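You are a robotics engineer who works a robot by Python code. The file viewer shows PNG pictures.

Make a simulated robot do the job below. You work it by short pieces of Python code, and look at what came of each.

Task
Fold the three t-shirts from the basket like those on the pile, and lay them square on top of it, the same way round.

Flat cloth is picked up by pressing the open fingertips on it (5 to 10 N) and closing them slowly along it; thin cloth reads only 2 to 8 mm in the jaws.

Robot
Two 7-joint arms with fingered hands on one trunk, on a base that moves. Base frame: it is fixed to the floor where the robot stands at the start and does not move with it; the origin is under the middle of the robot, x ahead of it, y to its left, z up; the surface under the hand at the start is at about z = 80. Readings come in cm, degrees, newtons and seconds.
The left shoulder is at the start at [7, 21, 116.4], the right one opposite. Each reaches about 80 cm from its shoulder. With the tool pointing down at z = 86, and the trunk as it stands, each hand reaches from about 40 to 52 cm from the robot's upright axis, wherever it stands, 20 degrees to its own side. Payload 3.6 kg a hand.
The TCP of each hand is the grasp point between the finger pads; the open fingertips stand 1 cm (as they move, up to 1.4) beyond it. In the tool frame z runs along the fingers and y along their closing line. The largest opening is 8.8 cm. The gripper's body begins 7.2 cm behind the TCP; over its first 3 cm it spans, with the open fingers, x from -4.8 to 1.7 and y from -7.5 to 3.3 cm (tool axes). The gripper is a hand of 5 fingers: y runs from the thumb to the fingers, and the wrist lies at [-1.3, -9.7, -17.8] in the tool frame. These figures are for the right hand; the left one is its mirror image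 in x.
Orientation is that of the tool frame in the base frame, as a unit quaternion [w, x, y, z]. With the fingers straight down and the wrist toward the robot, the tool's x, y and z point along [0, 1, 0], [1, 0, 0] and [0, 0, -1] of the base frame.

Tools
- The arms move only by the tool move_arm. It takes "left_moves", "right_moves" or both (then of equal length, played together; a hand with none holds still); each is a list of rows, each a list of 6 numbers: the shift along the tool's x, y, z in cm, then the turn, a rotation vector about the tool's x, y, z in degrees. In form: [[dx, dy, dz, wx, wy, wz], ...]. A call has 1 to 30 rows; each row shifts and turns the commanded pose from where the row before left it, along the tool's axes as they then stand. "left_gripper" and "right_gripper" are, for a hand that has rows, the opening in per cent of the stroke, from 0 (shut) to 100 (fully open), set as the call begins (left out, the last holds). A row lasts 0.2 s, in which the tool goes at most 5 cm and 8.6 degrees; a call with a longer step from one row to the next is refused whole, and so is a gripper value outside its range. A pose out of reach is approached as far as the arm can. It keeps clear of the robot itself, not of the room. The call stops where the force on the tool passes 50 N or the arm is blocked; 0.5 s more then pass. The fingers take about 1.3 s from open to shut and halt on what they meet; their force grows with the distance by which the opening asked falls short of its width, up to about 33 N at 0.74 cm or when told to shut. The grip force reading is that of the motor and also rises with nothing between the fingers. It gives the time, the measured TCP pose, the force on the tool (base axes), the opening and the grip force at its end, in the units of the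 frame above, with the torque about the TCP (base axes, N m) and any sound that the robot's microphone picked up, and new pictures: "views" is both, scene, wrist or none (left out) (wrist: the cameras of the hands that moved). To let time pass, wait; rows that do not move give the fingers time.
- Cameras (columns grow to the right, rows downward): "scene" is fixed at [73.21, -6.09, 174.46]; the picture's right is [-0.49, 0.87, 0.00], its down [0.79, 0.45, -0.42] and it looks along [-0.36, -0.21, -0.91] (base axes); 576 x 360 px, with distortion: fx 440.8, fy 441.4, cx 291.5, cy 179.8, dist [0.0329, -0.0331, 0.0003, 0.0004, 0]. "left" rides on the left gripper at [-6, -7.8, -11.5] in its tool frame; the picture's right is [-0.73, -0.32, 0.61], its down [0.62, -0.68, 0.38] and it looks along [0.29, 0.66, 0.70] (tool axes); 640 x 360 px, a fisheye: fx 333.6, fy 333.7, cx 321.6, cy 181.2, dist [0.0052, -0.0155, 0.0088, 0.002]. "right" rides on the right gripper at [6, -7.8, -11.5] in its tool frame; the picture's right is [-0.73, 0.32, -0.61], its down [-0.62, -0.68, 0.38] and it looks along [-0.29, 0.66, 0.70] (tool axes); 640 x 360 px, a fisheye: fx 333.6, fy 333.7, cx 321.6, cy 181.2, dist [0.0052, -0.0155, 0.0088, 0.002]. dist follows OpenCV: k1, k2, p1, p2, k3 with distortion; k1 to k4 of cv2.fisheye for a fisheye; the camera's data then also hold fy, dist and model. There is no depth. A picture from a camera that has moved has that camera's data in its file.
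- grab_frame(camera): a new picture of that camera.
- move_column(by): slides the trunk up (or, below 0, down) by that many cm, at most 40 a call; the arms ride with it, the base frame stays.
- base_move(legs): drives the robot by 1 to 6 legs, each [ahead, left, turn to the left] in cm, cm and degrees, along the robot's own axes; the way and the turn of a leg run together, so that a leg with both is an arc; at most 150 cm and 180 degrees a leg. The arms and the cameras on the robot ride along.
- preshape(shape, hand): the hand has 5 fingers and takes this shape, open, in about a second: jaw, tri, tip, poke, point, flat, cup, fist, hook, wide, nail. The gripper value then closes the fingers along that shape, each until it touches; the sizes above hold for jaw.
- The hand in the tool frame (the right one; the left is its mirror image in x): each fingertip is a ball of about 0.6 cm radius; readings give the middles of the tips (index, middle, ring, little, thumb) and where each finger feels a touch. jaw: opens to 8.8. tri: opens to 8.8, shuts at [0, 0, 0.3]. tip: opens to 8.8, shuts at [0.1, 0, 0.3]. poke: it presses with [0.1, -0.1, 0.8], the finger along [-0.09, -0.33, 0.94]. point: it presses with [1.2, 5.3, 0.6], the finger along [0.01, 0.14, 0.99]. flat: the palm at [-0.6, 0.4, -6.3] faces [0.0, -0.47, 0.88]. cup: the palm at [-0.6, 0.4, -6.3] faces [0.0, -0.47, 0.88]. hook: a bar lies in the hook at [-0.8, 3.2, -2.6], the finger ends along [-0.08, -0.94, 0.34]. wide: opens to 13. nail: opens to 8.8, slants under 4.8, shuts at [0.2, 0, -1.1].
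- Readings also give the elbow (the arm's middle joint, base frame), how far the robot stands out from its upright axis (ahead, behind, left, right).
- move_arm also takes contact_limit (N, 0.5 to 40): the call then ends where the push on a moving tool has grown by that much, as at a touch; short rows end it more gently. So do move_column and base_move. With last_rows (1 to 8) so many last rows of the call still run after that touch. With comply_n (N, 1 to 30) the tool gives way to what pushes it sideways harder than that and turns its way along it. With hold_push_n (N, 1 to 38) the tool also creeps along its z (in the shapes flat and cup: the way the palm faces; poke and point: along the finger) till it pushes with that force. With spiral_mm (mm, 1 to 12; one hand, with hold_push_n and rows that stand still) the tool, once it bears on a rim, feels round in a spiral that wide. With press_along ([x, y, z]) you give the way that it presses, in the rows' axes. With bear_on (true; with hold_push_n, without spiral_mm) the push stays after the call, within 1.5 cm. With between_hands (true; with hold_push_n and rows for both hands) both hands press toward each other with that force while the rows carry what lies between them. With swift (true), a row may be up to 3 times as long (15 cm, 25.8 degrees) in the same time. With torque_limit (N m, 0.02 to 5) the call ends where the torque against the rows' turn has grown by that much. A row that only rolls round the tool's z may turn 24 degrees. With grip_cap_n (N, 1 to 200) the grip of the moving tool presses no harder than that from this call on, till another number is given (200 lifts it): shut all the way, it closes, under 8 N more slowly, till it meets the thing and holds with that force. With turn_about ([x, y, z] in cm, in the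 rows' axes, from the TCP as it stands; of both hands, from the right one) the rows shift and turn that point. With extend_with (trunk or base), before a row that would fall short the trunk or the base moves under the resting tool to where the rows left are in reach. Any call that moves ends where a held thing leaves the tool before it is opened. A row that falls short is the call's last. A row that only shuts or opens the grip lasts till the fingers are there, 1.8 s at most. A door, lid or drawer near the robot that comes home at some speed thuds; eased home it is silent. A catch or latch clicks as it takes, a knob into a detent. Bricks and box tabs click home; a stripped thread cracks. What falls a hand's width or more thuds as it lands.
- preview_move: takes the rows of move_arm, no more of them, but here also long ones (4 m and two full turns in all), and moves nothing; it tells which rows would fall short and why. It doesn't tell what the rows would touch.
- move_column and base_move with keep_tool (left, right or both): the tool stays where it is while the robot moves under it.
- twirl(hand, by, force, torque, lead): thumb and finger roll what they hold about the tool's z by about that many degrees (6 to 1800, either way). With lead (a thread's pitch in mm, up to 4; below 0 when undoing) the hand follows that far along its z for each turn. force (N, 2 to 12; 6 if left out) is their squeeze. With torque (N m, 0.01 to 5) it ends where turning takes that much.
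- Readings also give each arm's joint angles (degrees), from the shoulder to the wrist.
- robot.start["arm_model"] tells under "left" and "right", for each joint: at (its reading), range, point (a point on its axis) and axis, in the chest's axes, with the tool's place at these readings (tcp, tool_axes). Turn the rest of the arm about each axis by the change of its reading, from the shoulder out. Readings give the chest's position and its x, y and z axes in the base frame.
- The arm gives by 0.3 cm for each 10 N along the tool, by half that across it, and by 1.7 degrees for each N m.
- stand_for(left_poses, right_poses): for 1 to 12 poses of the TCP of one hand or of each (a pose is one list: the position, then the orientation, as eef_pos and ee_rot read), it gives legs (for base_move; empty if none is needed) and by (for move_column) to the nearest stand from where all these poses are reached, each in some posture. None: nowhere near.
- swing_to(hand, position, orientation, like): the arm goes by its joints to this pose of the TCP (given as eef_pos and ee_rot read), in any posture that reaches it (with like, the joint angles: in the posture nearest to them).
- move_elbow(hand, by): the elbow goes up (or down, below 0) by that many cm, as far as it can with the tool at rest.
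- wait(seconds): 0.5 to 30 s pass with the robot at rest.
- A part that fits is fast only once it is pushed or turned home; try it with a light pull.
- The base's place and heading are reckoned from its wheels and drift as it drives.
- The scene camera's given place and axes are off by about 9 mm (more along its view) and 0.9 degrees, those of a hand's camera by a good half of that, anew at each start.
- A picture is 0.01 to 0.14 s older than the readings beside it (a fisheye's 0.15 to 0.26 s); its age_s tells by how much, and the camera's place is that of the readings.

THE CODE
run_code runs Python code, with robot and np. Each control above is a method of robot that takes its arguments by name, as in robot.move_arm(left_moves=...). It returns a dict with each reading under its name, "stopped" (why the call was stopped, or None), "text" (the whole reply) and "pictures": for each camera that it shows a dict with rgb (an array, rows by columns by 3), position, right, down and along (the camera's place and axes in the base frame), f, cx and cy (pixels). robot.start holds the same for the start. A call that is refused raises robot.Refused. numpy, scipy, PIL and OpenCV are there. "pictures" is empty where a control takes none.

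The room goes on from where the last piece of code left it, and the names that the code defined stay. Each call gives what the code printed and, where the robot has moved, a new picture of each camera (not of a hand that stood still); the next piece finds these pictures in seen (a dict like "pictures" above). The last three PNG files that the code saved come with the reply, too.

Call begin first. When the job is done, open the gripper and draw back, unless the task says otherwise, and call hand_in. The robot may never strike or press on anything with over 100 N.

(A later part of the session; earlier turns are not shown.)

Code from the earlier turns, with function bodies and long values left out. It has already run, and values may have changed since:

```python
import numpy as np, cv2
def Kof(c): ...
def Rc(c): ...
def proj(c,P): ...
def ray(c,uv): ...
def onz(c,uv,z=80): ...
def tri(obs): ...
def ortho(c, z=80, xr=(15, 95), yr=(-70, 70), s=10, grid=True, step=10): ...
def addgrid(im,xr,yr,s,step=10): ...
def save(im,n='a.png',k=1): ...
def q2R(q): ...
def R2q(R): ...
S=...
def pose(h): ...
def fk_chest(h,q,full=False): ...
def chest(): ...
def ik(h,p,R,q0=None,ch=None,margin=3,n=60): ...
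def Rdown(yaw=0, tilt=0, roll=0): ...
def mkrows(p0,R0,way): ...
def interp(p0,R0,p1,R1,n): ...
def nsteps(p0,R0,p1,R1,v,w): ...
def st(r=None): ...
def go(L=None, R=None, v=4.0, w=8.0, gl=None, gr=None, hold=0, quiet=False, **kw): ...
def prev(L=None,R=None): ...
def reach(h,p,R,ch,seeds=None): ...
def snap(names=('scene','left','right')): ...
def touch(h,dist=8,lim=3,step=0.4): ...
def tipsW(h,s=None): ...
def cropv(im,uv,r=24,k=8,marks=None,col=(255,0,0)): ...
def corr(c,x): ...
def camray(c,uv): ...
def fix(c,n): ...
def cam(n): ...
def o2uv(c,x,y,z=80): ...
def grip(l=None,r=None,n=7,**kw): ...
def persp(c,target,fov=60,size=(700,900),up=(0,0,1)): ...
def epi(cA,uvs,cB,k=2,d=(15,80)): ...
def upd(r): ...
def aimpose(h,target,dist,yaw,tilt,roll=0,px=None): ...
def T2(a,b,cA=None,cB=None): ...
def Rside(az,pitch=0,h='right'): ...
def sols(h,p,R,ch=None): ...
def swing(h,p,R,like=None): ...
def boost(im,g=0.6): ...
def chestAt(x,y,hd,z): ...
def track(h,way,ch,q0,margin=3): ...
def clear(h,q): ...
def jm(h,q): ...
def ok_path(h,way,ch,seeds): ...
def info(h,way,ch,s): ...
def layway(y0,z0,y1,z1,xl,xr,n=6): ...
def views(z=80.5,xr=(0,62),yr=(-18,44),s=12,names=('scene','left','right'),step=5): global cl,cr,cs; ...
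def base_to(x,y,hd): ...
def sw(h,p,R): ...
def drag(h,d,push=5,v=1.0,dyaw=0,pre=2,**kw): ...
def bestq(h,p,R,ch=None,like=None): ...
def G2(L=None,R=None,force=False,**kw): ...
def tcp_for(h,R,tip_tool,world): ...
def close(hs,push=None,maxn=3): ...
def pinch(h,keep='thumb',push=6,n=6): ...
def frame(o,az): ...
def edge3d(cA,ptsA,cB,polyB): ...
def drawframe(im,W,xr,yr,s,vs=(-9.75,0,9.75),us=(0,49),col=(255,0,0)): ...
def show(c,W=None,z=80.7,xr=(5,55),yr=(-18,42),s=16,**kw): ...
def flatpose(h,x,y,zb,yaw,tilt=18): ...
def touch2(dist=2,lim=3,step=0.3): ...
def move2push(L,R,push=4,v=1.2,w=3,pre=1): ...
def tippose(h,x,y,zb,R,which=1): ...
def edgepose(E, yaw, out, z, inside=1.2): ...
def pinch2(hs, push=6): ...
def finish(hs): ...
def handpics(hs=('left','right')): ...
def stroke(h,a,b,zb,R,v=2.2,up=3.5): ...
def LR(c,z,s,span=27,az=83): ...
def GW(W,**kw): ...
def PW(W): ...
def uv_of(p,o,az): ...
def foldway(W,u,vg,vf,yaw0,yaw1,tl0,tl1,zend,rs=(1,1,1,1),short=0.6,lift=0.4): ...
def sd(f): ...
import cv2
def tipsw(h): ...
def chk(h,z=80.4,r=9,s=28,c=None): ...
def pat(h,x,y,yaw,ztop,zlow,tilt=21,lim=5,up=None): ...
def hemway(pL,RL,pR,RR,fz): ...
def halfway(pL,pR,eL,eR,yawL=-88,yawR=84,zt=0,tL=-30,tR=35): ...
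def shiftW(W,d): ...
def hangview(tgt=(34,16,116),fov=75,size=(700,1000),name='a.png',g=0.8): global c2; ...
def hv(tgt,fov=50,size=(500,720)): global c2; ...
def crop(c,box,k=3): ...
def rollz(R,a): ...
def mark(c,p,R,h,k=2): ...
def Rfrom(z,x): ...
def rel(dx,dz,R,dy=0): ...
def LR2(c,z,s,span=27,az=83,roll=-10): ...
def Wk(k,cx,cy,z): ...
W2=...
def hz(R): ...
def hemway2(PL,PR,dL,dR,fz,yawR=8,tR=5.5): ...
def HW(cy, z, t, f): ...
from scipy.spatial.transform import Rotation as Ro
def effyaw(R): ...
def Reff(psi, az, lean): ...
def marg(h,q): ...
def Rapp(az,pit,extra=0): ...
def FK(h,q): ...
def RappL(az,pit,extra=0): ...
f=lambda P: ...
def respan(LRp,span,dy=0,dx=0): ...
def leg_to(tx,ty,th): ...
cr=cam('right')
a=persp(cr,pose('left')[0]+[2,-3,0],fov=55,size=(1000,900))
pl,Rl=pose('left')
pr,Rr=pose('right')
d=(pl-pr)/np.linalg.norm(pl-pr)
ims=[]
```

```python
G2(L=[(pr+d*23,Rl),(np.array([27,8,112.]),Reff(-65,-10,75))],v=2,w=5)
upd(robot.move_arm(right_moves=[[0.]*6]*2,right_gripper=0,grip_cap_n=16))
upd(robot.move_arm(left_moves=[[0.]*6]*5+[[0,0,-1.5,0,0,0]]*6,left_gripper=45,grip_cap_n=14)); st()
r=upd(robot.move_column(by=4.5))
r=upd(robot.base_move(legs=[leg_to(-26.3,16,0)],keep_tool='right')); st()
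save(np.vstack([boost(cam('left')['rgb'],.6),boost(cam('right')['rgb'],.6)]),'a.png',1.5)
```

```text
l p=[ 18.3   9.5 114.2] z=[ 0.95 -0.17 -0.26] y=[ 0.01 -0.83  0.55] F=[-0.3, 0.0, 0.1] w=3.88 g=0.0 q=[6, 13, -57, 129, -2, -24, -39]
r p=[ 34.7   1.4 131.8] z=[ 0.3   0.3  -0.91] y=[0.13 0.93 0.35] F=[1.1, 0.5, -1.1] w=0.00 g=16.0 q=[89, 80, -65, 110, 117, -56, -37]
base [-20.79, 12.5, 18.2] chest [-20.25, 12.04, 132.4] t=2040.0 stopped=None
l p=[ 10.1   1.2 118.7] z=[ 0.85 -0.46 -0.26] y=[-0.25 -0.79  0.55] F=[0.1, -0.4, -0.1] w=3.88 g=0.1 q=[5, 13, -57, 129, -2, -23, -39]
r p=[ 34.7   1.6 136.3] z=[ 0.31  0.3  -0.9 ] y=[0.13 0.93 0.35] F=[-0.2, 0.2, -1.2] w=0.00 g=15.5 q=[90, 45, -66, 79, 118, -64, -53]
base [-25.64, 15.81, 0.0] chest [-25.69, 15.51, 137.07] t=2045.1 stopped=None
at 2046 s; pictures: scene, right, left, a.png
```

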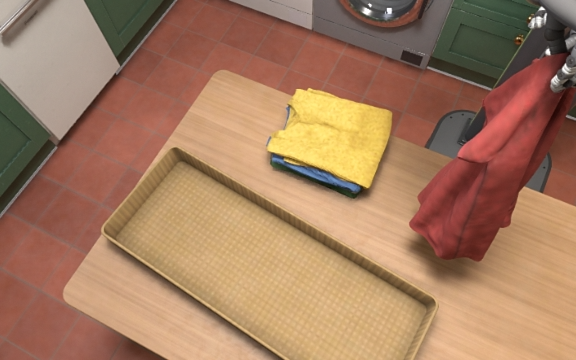

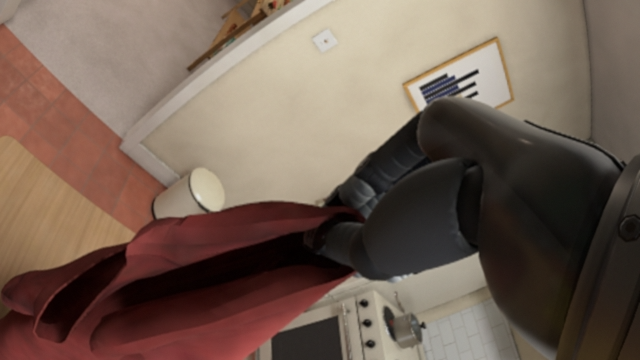

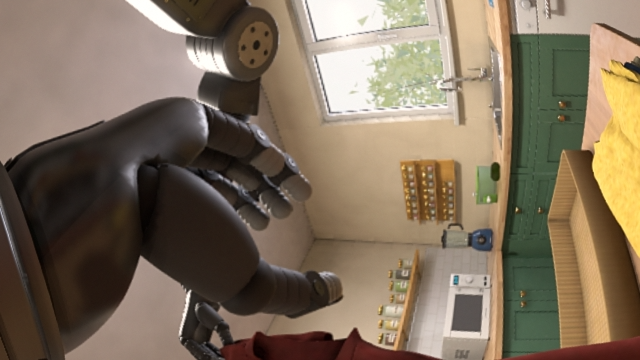

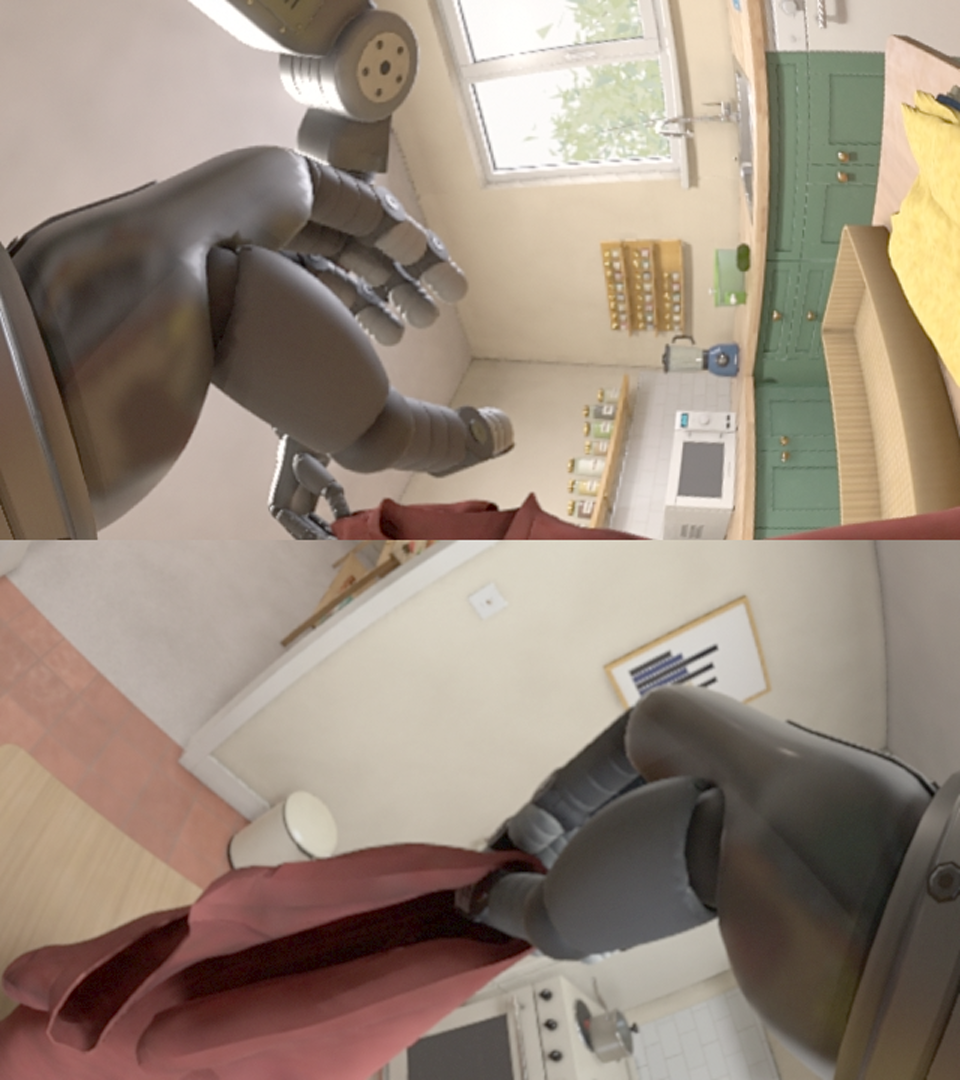

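```python
p,R=aimpose('left',(30,7,110),34,0,65)
G2(L=(p+np.array([-1,0,0]),R))
pth=[(np.array([33,3,136.]),Rdown(55,35)),(np.array([32,4,136.]),Rdown(25,48)),(np.array([32,5,136.]),Rdown(5,54))]
print(prev(R=pth).split('\n')[0])
G2(R=pth,w=4.5); upd(robot.wait(seconds=2)); st()
c3=persp(cam('left'),(30,7,110),fov=70,size=(800,1000)); save(boost(c3['rgb'],.6),'b.png')
p,R=aimpose('left',(30,7,110),36,-35,58)
G2(L=(p,R))
c2=persp(cam('left'),(30,7,110),fov=70,size=(800,1000)); save(boost(c2['rgb'],.6),'a.png')
```

```text
every row is in reach
l p=[  8.1  12.9 110.6] z=[ 0.91  0.01 -0.42] y=[ 0.42 -0.    0.91] F=[-0.2, -0.7, 0.8] w=3.88 g=0.0 q=[-16, 11, -62, 117, -108, -60, 86]
r p=[ 31.8   5.  136. ] z=[ 0.81  0.07 -0.59] y=[0.58 0.05 0.81] F=[0.2, -0.1, -0.7] w=0.00 g=15.8 q=[70, 44, -64, 128, -1, -75, 72]
base [-25.64, 15.8, 0.0] chest [-25.62, 15.56, 136.98] t=2056.7 stopped=None
at 2059 s; pictures: scene, right, left, b.png, a.png
```

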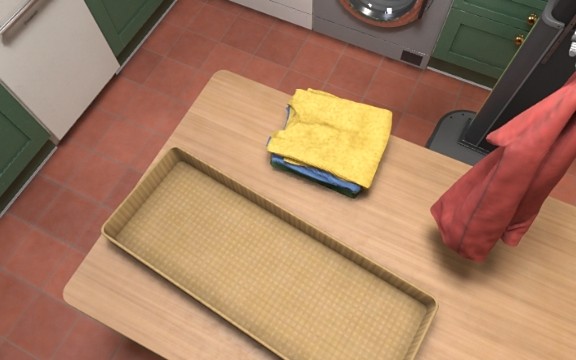

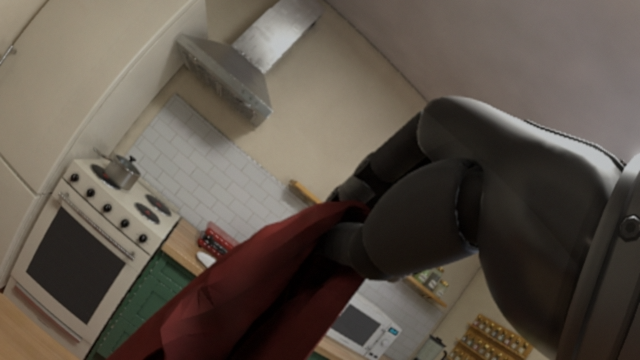

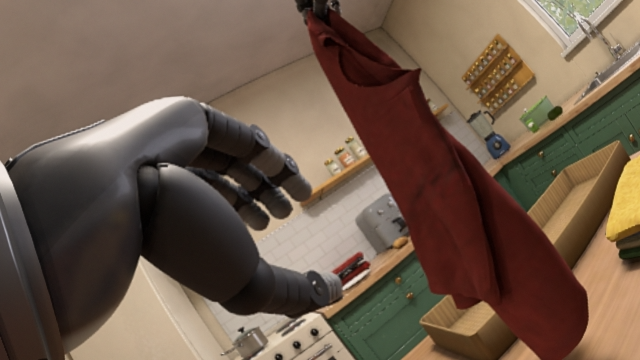

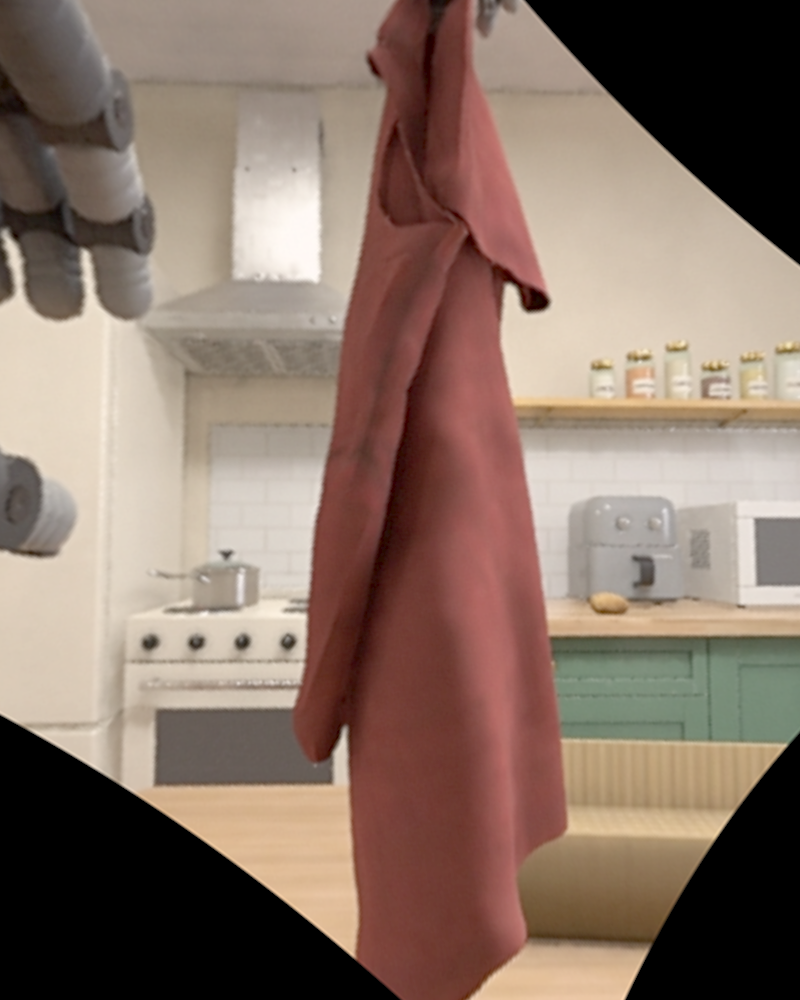

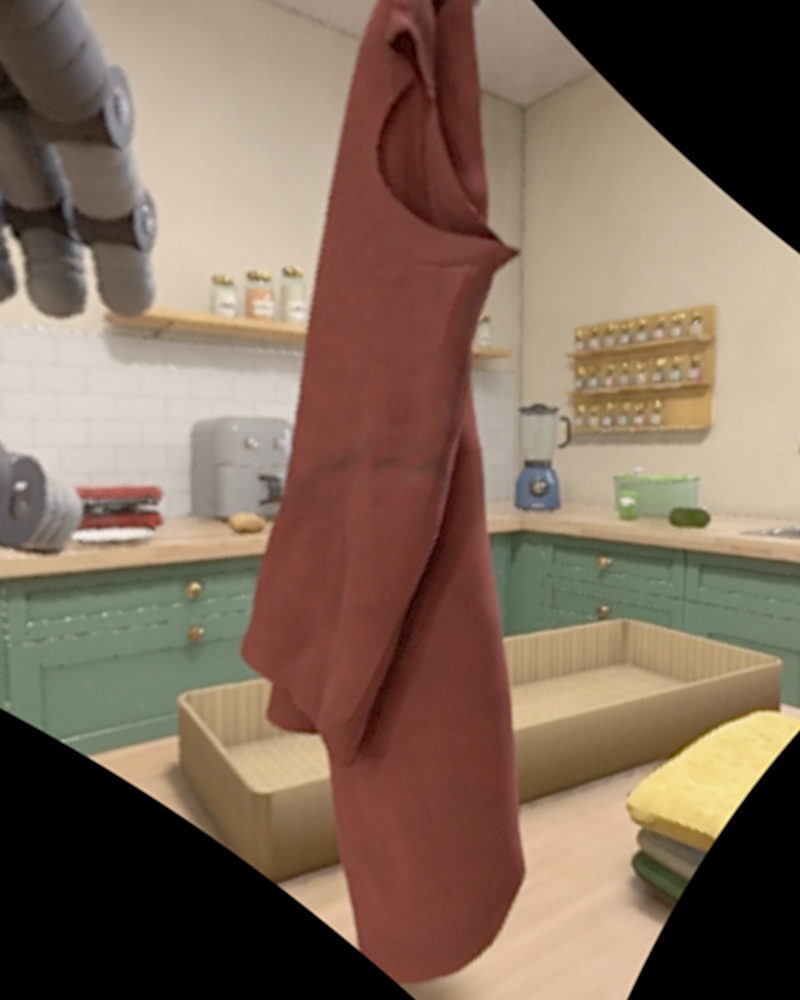

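```python
NA=T2((518,252),(466,230)); CA=T2((352,765),(317,760)); AP=T2((243,655),(296,715))
E=edge3d(c2,[(494,272),(474,335),(460,415),(448,478),(436,540),(405,620)],c3,[(466,230),(447,272),(425,345),(408,400),(395,460),(380,540),(362,620),(340,700)])
for e in E: print(np.round(e,1),round(float(np.linalg.norm(e-NA)),1))
def line_at(c,uv,z=None):
    o=np.array(c['position']); r_=ray(c,uv)[0]; return o,r_
for nm,c,uv in (('a sil',c2,(480,450)),('b sil',c3,(520,440)),('b left',c3,(330,450)),('a left',c2,(292,450)),('b bulge',c3,(450,440))):
    o,r_=line_at(c,uv); print(nm,[ (o+r_*(x-o[0])/r_[0]).round(1).tolist() for x in (26,28,30,33,37)])
print(np.linalg.norm(pose('right')[0]-E[2]))
```

```text
[ 24.8   4.1 121.4] d=123.9 [array([-0.9,  2.4]), array([ 0.3, -2.6])]
[28.4 10.8 97.9] d=102.5 [array([ 0.1, -1. ]), array([-0.3,  0.9])]
[36.7 12.8 99.7] d=107.0 [array([-0.5, 30.5]), array([  5. , -29.1])]
[ 26.    4.4 120.7] 1.3
[ 26.1   5.5 117.8] 4.0
[ 25.8   6.6 114.1] 7.8
[ 25.8   7.2 111.3] 10.6
[ 26.    7.7 108.4] 13.5
[ 27.2   8.6 104.6] 17.5
a sil [[26.0, 5.2, 112.5], [28.0, 3.5, 112.5], [30.0, 1.8, 112.5], [33.0, -0.7, 112.5], [37.0, -4.1, 112.5]]
b sil [[26.0, 1.7, 112.3], [28.0, 1.4, 112.6], [30.0, 1.1, 113.0], [33.0, 0.6, 113.4], [37.0, 0.0, 114.0]]
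b left [[26.0, 10.0, 111.9], [28.0, 10.2, 112.2], [30.0, 10.5, 112.5], [33.0, 10.8, 112.9], [37.0, 11.3, 113.4]]
a left [[26.0, 14.8, 112.5], [28.0, 13.8, 112.5], [30.0, 12.9, 112.5], [33.0, 11.5, 112.5], [37.0, 9.6, 112.5]]
b bulge [[26.0, 4.7, 112.4], [28.0, 4.6, 112.7], [30.0, 4.5, 113.0], [33.0, 4.4, 113.4], [37.0, 4.2, 114.0]]
22.803138476097118
at 2059 s; pictures: none, as the robot has not moved
```

```python
ed=E[4]-E[1]; ed/=np.linalg.norm(ed)
hz_=np.array([np.cos(np.radians(28)),np.sin(np.radians(28)),0]); nf=np.cross(ed,hz_); nf/=np.linalg.norm(nf); nf*=np.sign(nf[1])
nin=np.cross(nf,ed); nin*=np.sign(nin[0]); print(ed,nf,nin)
Pe=np.array([25.8,6.85,112.9]); Ra=RappL(20,-3); zt=Ra[:,2]; Pt=Pe+1.6*nin+0.4*nf
pth=[(np.array([11,13,112.]),Reff(-50,-5,75)),(Pt-12*zt,Ra)]
G2(L=pth,gl=30,w=7)
G2(L=(Pt-4*zt,Ra),v=2); st()
cl=cam('left'); im=np.ascontiguousarray(boost(cl['rgb'],.55))
im=cv2.resize(im,None,fx=2,fy=2,interpolation=cv2.INTER_CUBIC)
for P in list(E)+[NA]:
    u=proj(cl,np.array(P)[None])[0]*2; cv2.circle(im,(int(u[0]),int(u[1])),4,(0,255,0),-1)
for t in tipsw('left')+4*zt:
    u=proj(cl,np.array(t)[None])[0]*2; cv2.circle(im,(int(u[0]),int(u[1])),8,(255,255,0),2)
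save(im,'a.png')
```

```text
[-0.01350373  0.2329641  -0.97239158] [-0.45869324  0.86267652  0.21304867] [0.88849207 0.44890639 0.09520971]
l p=[ 23.2   6.6 112.9] z=[0.94 0.34 0.04] y=[ 0.34 -0.91 -0.22] F=[0.1, 0.2, -0.8] w=2.47 g=0.1 q=[18, 3, -64, 104, -51, -58, -39]
r p=[ 31.7   4.9 135.9] z=[ 0.81  0.07 -0.59] y=[0.58 0.05 0.81] F=[-0.1, -0.5, -1.7] w=0.00 g=15.7 q=[70, 44, -65, 128, -1, -75, 72]
base [-25.64, 15.8, 0.0] chest [-25.63, 15.51, 137.25] t=2065.5 stopped=None
at 2065 s; pictures: scene, left, a.png
```

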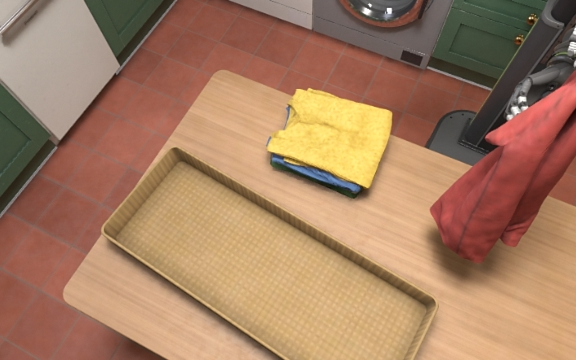

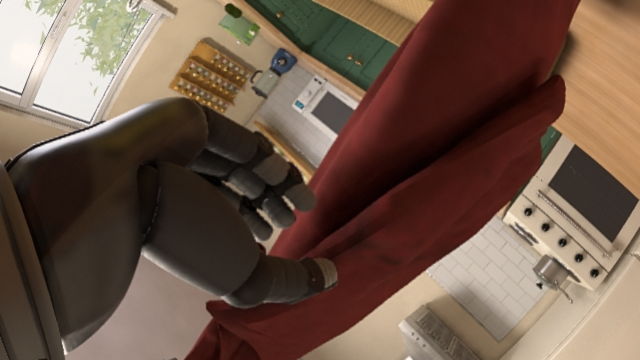

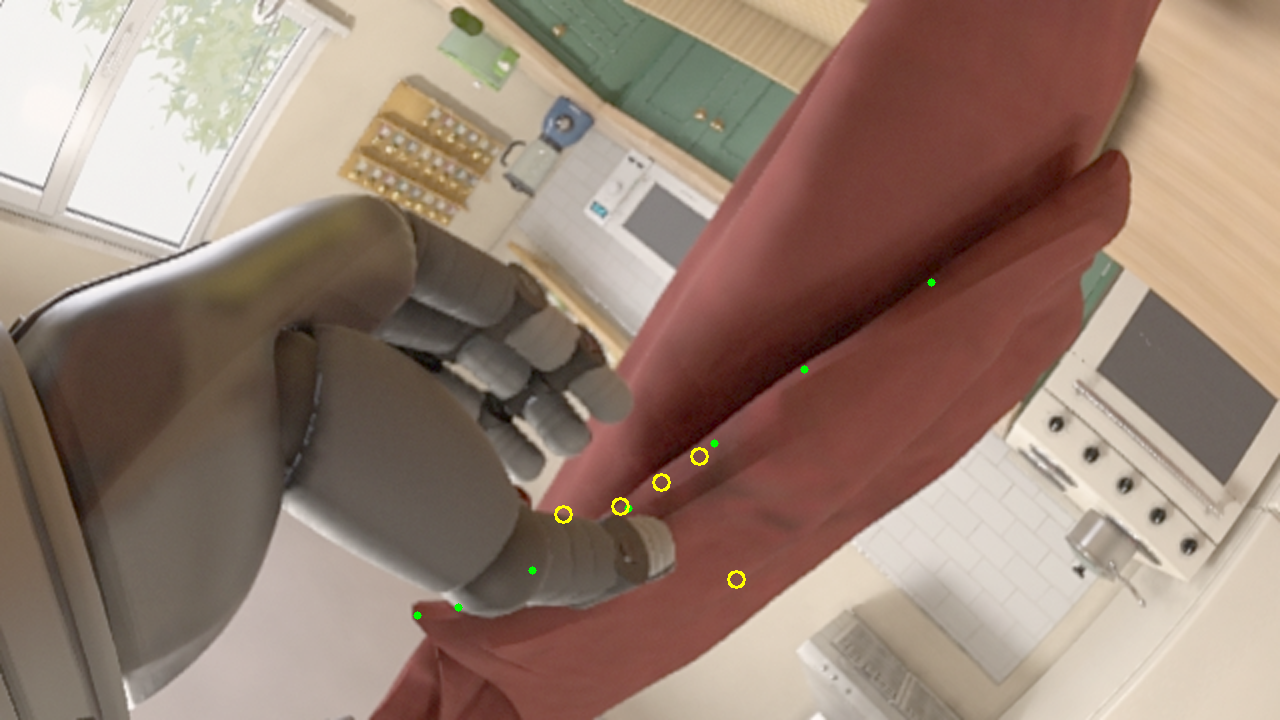

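```python
P1=Pt-0.5*nf
G2(L=[(P1-3*zt,Ra),(P1,Ra)],v=0.8); a=cam('left')['rgb'][100:,180:560]
G2(L=[(P1+2.2*nf,Ra)],v=0.6); st(); b=cam('left')['rgb'][100:,180:560]
save(boost(np.hstack([a,b]),.5),'a.png',2.1)
```

```text
l p=[ 26.3   9.4 113.7] z=[0.94 0.34 0.05] y=[ 0.34 -0.91 -0.23] F=[0.3, -0.6, 0.1] w=2.47 g=0.0 q=[22, 7, -61, 106, -46, -56, -40]
r p=[ 31.8   5.  135.9] z=[ 0.81  0.07 -0.59] y=[0.58 0.05 0.81] F=[0.1, 0.3, -1.3] w=0.00 g=15.4 q=[70, 44, -65, 128, -1, -75, 72]
base [-25.64, 15.8, 0.0] chest [-25.57, 15.54, 137.18] t=2068.8 stopped=None
at 2069 s; pictures: scene, left, a.png
```

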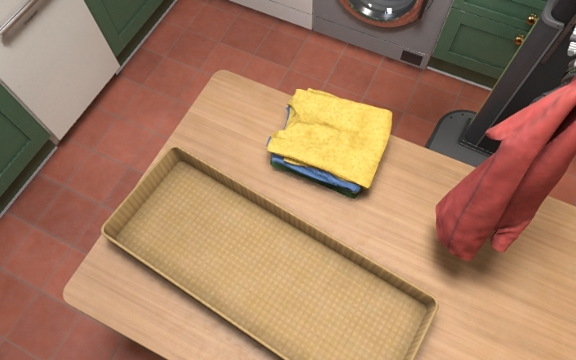

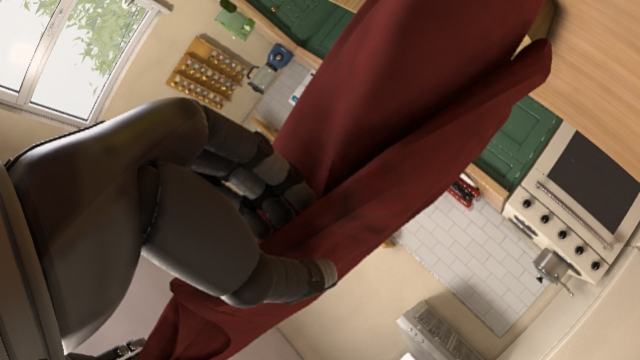

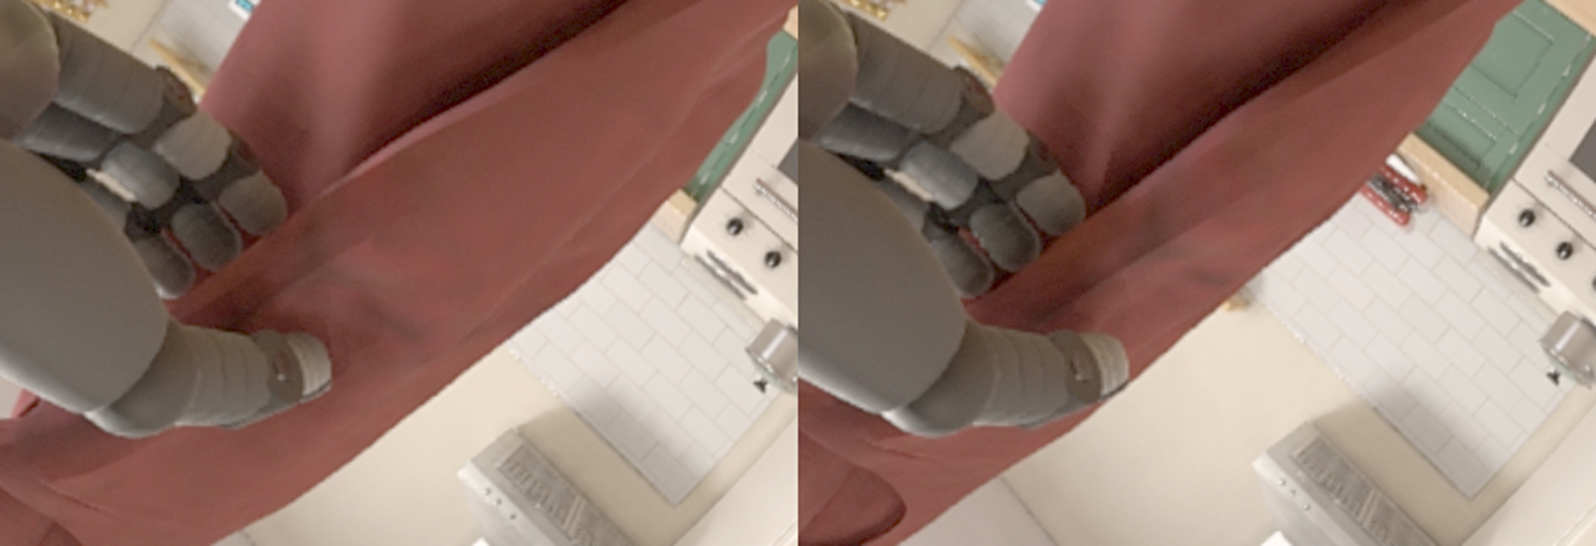

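```python
upd(robot.move_arm(left_moves=[[0,0,0.2,0,0,0]]*2))
upd(robot.move_arm(left_moves=[[0,0.3,0,0,0,0]]*3+[[0.]*6]*3,left_gripper=0,grip_cap_n=10)); st()
a=cam('left')['rgb'][100:,180:560]
p,_=pose('left')
G2(L=(p+np.array([-7,3,3.]),Ra),v=1.5,hold=3); st()
b=cam('left')['rgb'][100:,180:560]
save(boost(np.hstack([a,b]),.5),'a.png',2.1)
```

```text
l p=[ 27.    8.9 113.4] z=[0.94 0.34 0.05] y=[ 0.34 -0.91 -0.23] F=[0.0, 0.1, 0.4] w=0.02 g=10.0 q=[23, 5, -61, 103, -46, -55, -39]
r p=[ 31.8   5.  135.9] z=[ 0.81  0.07 -0.59] y=[0.58 0.05 0.81] F=[0.3, 0.4, -1.5] w=0.00 g=15.6 q=[70, 44, -65, 128, -1, -75, 72]
base [-25.64, 15.8, 0.0] chest [-25.56, 15.52, 137.18] t=2073.3 stopped=None
l p=[ 20.1  11.7 116.3] z=[0.94 0.35 0.05] y=[ 0.35 -0.91 -0.22] F=[0.4, 0.5, 1.0] w=0.02 g=9.8 q=[15, 11, -63, 121, -48, -63, -46]
r p=[ 31.8   5.  135.9] z=[ 0.81  0.07 -0.59] y=[0.58 0.05 0.81] F=[0.1, 0.2, -0.8] w=0.00 g=16.1 q=[70, 44, -65, 128, -1, -75, 72]
base [-25.64, 15.8, 0.0] chest [-25.58, 15.53, 137.18] t=2075.7 stopped=None
at 2076 s; pictures: scene, left, a.png
```

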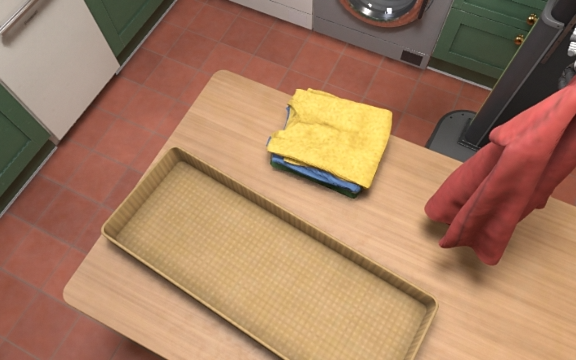

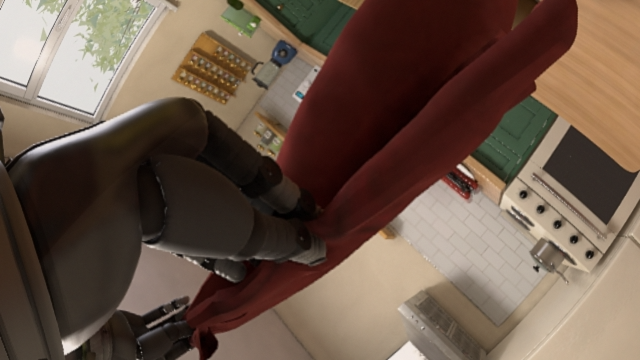

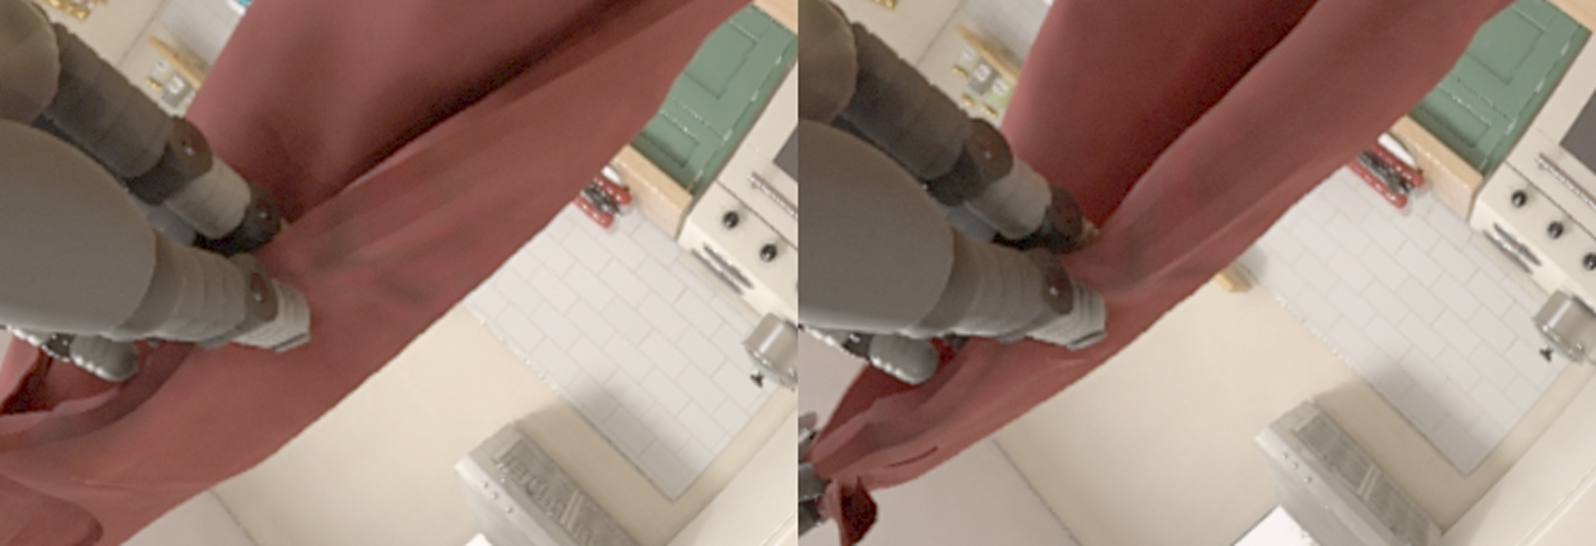

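```python
upd(robot.move_arm(left_moves=[[0.]*6]*2,left_gripper=0,grip_cap_n=13))
Lp=[((17,11,122),Reff(-75,-5,80)),((14,13,129),Reff(-88,-40,65)),((12,12,132),Reff(-98,-75,55))]
Rp=[((33,4,135),Rdown(25,48)),((35,3,133),Rdown(48,37)),((36,3.5,132),Rdown(68,28,-5))]
G2(L=f(Lp),R=f(Rp),v=2.2,w=4.5); upd(robot.wait(seconds=1)); st()
save(np.vstack([boost(cam('left')['rgb'],.6),boost(cam('right')['rgb'],.6)]),'a.png',1.5)
print(np.linalg.norm(pose('left')[0]-pose('right')[0]))
```

```text
l p=[ 12.   12.2 132. ] z=[ 0.21 -0.79 -0.58] y=[-0.24 -0.61  0.75] F=[0.4, -0.3, 0.4] w=0.02 g=12.8 q=[59, 49, -59, 130, 118, -23, -56]
r p=[ 36.2   3.5 132.1] z=[ 0.25  0.4  -0.88] y=[0.33 0.82 0.47] F=[0.0, 1.0, -0.9] w=0.00 g=16.1 q=[88, 47, -75, 82, 123, -47, -45]
base [-25.64, 15.8, 0.0] chest [-25.6, 15.73, 137.1] t=2087.9 stopped=None
25.76276576767332
at 2088 s; pictures: scene, right, left, a.png
```

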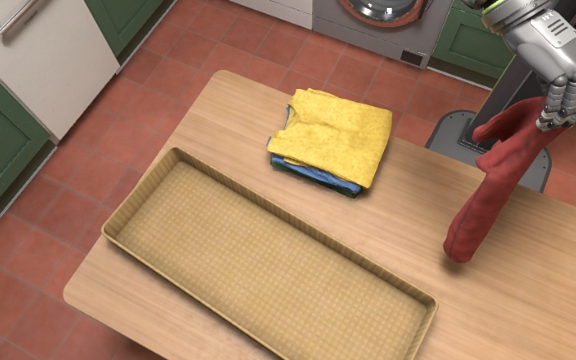

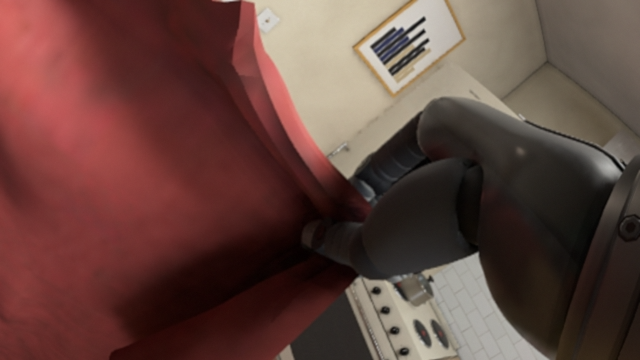

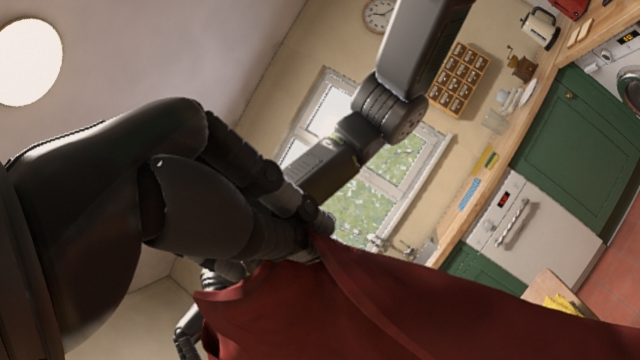

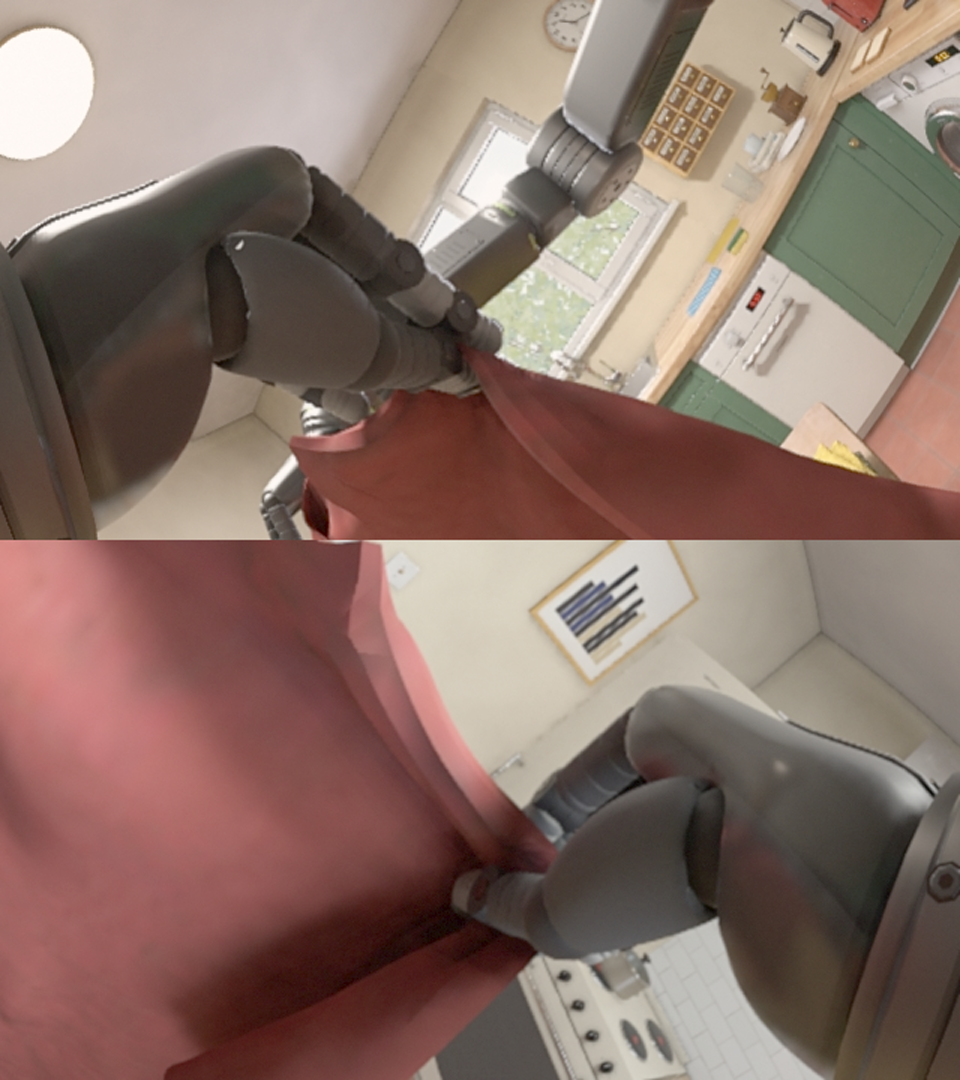

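```python
W3=[respan(w,26.6,1.2) for w in W2]
L0,R0_=respan(W2[0],26.6,13)
L0=(L0[0]+[0,0,3],L0[1]); R0_=(R0_[0]+[0,0,3],R0_[1])
G2(L=L0,R=R0_,v=1.8,w=3.5); st()
r=upd(robot.base_move(legs=[leg_to(-18,11,19)],keep_tool='both')); st()
r=upd(robot.move_column(by=-7,keep_tool='both')); st()
print(prev(L=[w[0] for w in W3],R=[w[1] for w in W3]).split('\n')[0:2])
```

```text
l p=[  9.3   3.8 131.1] z=[-0.11 -0.7  -0.71] y=[-0.11 -0.7   0.71] F=[2.1, 0.2, -1.0] w=0.02 g=12.8 q=[72, 32, -72, 120, 115, -27, -33]
r p=[ 35.5  -0.2 131.1] z=[ 0.3   0.29 -0.91] y=[0.14 0.93 0.34] F=[-1.1, 1.0, -0.1] w=0.00 g=16.3 q=[88, 48, -74, 79, 123, -58, -60]
base [-25.64, 15.8, 0.0] chest [-25.67, 15.65, 137.5] t=2090.1 stopped=None
l p=[  9.5   4.2 131. ] z=[-0.1  -0.7  -0.71] y=[-0.1 -0.7  0.7] F=[1.2, -0.5, 0.6] w=0.02 g=13.3 q=[71, 20, -74, 124, 117, -31, -36]
r p=[ 35.6   0.4 130.9] z=[ 0.3   0.3  -0.91] y=[0.13 0.93 0.35] F=[-0.9, -0.5, -0.4] w=0.00 g=15.5 q=[85, 88, -72, 118, 118, -46, -42]
base [-18.65, 10.75, 19.3] chest [-17.99, 10.95, 137.45] t=2093.9 stopped=None
l p=[  9.5   4.2 131. ] z=[-0.1  -0.7  -0.71] y=[-0.11 -0.7   0.7 ] F=[1.2, 0.2, -0.6] w=0.02 g=13.1 q=[80, 19, -68, 122, 122, -33, -28]
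r p=[ 35.5   0.4 130.9] z=[ 0.3   0.3  -0.91] y=[0.13 0.93 0.35] F=[-1.2, 0.5, -0.9] w=0.00 g=15.8 q=[94, 83, -68, 113, 118, -57, -35]
base [-18.65, 10.75, 19.3] chest [-18.06, 10.82, 130.5] t=2095.8 stopped=None
['every row is in reach', 'left fingertips at the last pose, as now bent (base frame): [[15.1, 34.5, 82.3], [16.8, 33.6, 82.1], [18.2, 34.1, 82.6], [19.5, 34.0, 83.6], [16.2, 34.6, 82.2]]']
at 2096 s; pictures: scene, right, left
```

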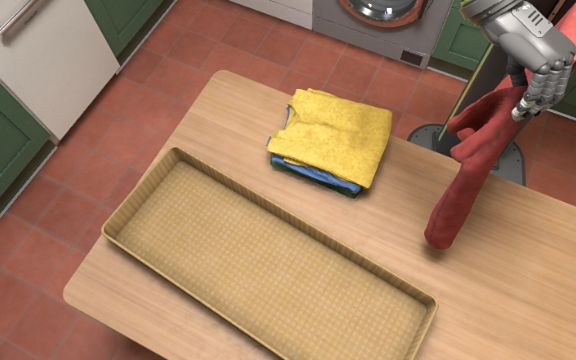

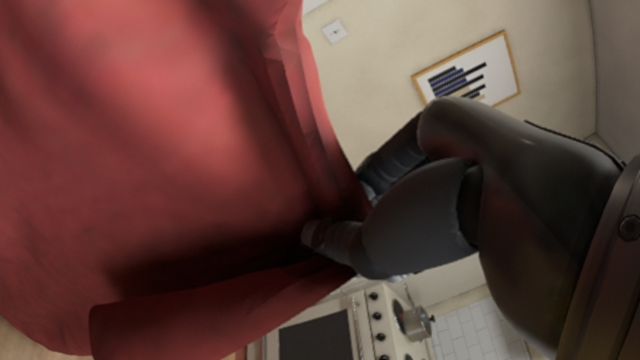

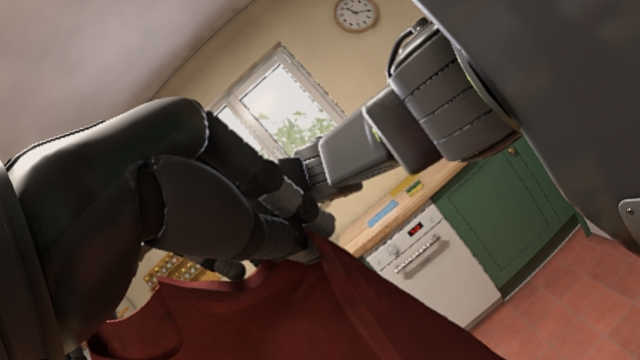

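```python
def rot_w(w,c,daz,span):
    (pl,Rl),(pr,Rr)=w; Q=Ro.from_rotvec([0,0,np.radians(daz)]).as_matrix()
    d=Q@(pr-pl); d/=np.linalg.norm(d); c=np.array(c,float)
    return ((c-d*span/2,Q@Rl),(c+d*span/2,Q@Rr))
cs=[(w[0][0]+w[1][0])/2 for w in W2]
W3=[]
for k,w in enumerate(W2):
    t=k/9; c=cs[k].copy(); 
    c[0]=24.3+ (c[1]+11)/42.3*2.9
    c[1]+=2.6 if k<2 else (2.0 if k<6 else 1.3)
    W3.append(rot_w(w,c,2.5+2.5*t,26.3))
for w in W3: print(w[0][0].round(1),w[1][0].round(1))
print(prev(L=[w[0] for w in W3],R=[w[1] for w in W3]).split('\n')[0])
```

```text
[ 11.2  -7.  128. ] [ 37.4  -9.8 128. ]
[ 11.2  -7.1 126.3] [ 37.4  -9.7 126.3]
[ 11.4  -5.6 124.5] [ 37.5  -8.  124.5]
[ 11.6  -1.6 122.5] [ 37.8  -4.  122.5]
[ 11.8   1.1 119.7] [ 38.   -1.1 119.7]
[ 12.    3.8 117. ] [ 38.2   1.6 117. ]
[ 12.8  14.3 104.5] [ 39.   12.3 104.5]
[13.4 23.7 94. ] [39.6 21.9 94. ]
[13.9 30.7 86. ] [40.1 28.9 86. ]
[14.1 33.4 82.6] [40.3 31.8 82.6]
every row is in reach
at 2096 s; pictures: scene
```

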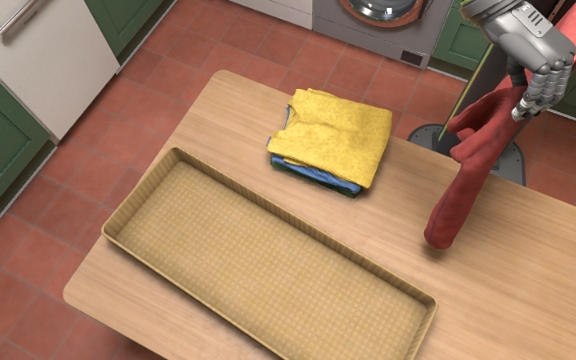

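```python
GW(W3[:2],v=1.5); upd(robot.wait(seconds=1.5)); st()
c=cam('scene'); save(c['rgb'][40:280,260:540],'s.png',4)
```

```text
l p=[ 11.   -7.3 126.5] z=[-0.07 -0.69 -0.72] y=[-0.07 -0.71  0.7 ] F=[0.9, -0.2, 0.0] w=0.02 g=13.0 q=[86, 1, -83, 110, 108, -18, -20]
r p=[ 37.4  -9.6 126.4] z=[ 0.29  0.29 -0.91] y=[0.1  0.94 0.33] F=[-1.5, 0.6, -0.5] w=0.00 g=16.0 q=[87, 93, -70, 103, 133, -62, -62]
base [-18.65, 10.75, 19.3] chest [-18.05, 10.79, 130.4] t=2101.2 stopped=None
at 2101 s; pictures: scene, right, left, s.png
```

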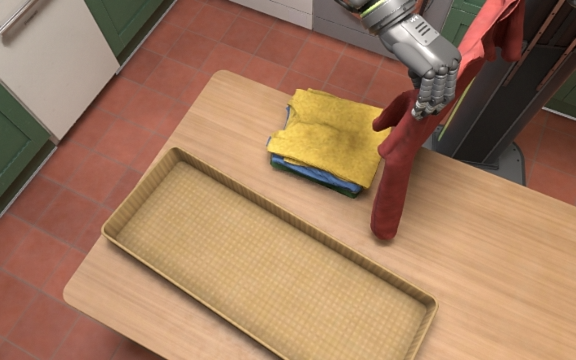

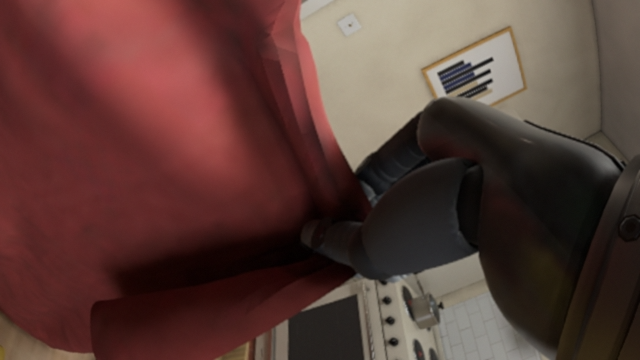

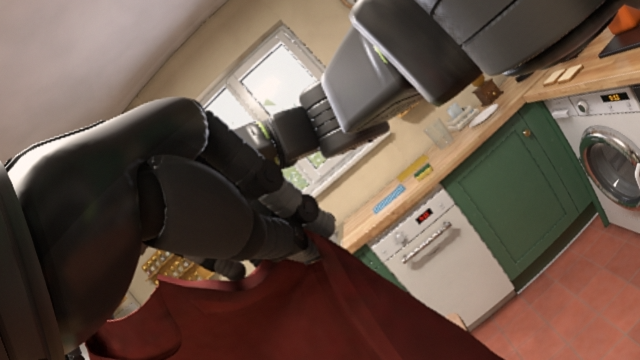

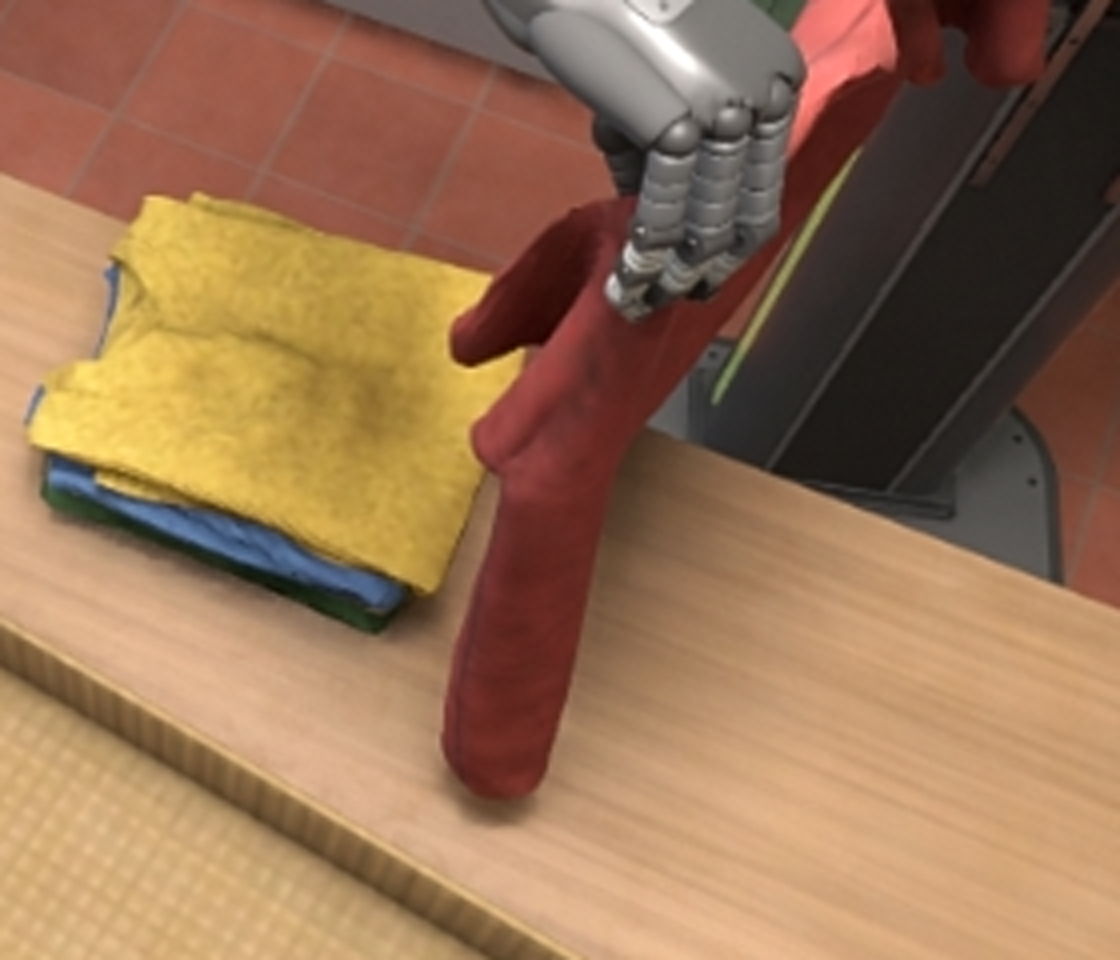

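```python
GW(W3[2:7],v=2.0); st()
c=cam('scene'); save(c['rgb'][100:340,296:576],'s.png',4)
```

```text
l p=[ 12.6  14.6 104.3] z=[-0.03 -0.46 -0.89] y=[-0.06 -0.89  0.46] F=[1.0, -0.9, -0.9] w=0.02 g=13.1 q=[61, 35, -86, 116, 114, -40, -59]
r p=[ 39.   12.  104.5] z=[ 0.27  0.15 -0.95] y=[0.08 0.98 0.17] F=[-0.2, 0.7, -0.3] w=0.00 g=15.7 q=[73, 61, -87, 105, 86, -32, -29]
base [-18.65, 10.75, 19.3] chest [-18.11, 10.98, 130.55] t=2106.3 stopped=None
at 2107 s; pictures: scene, right, left, s.png
```

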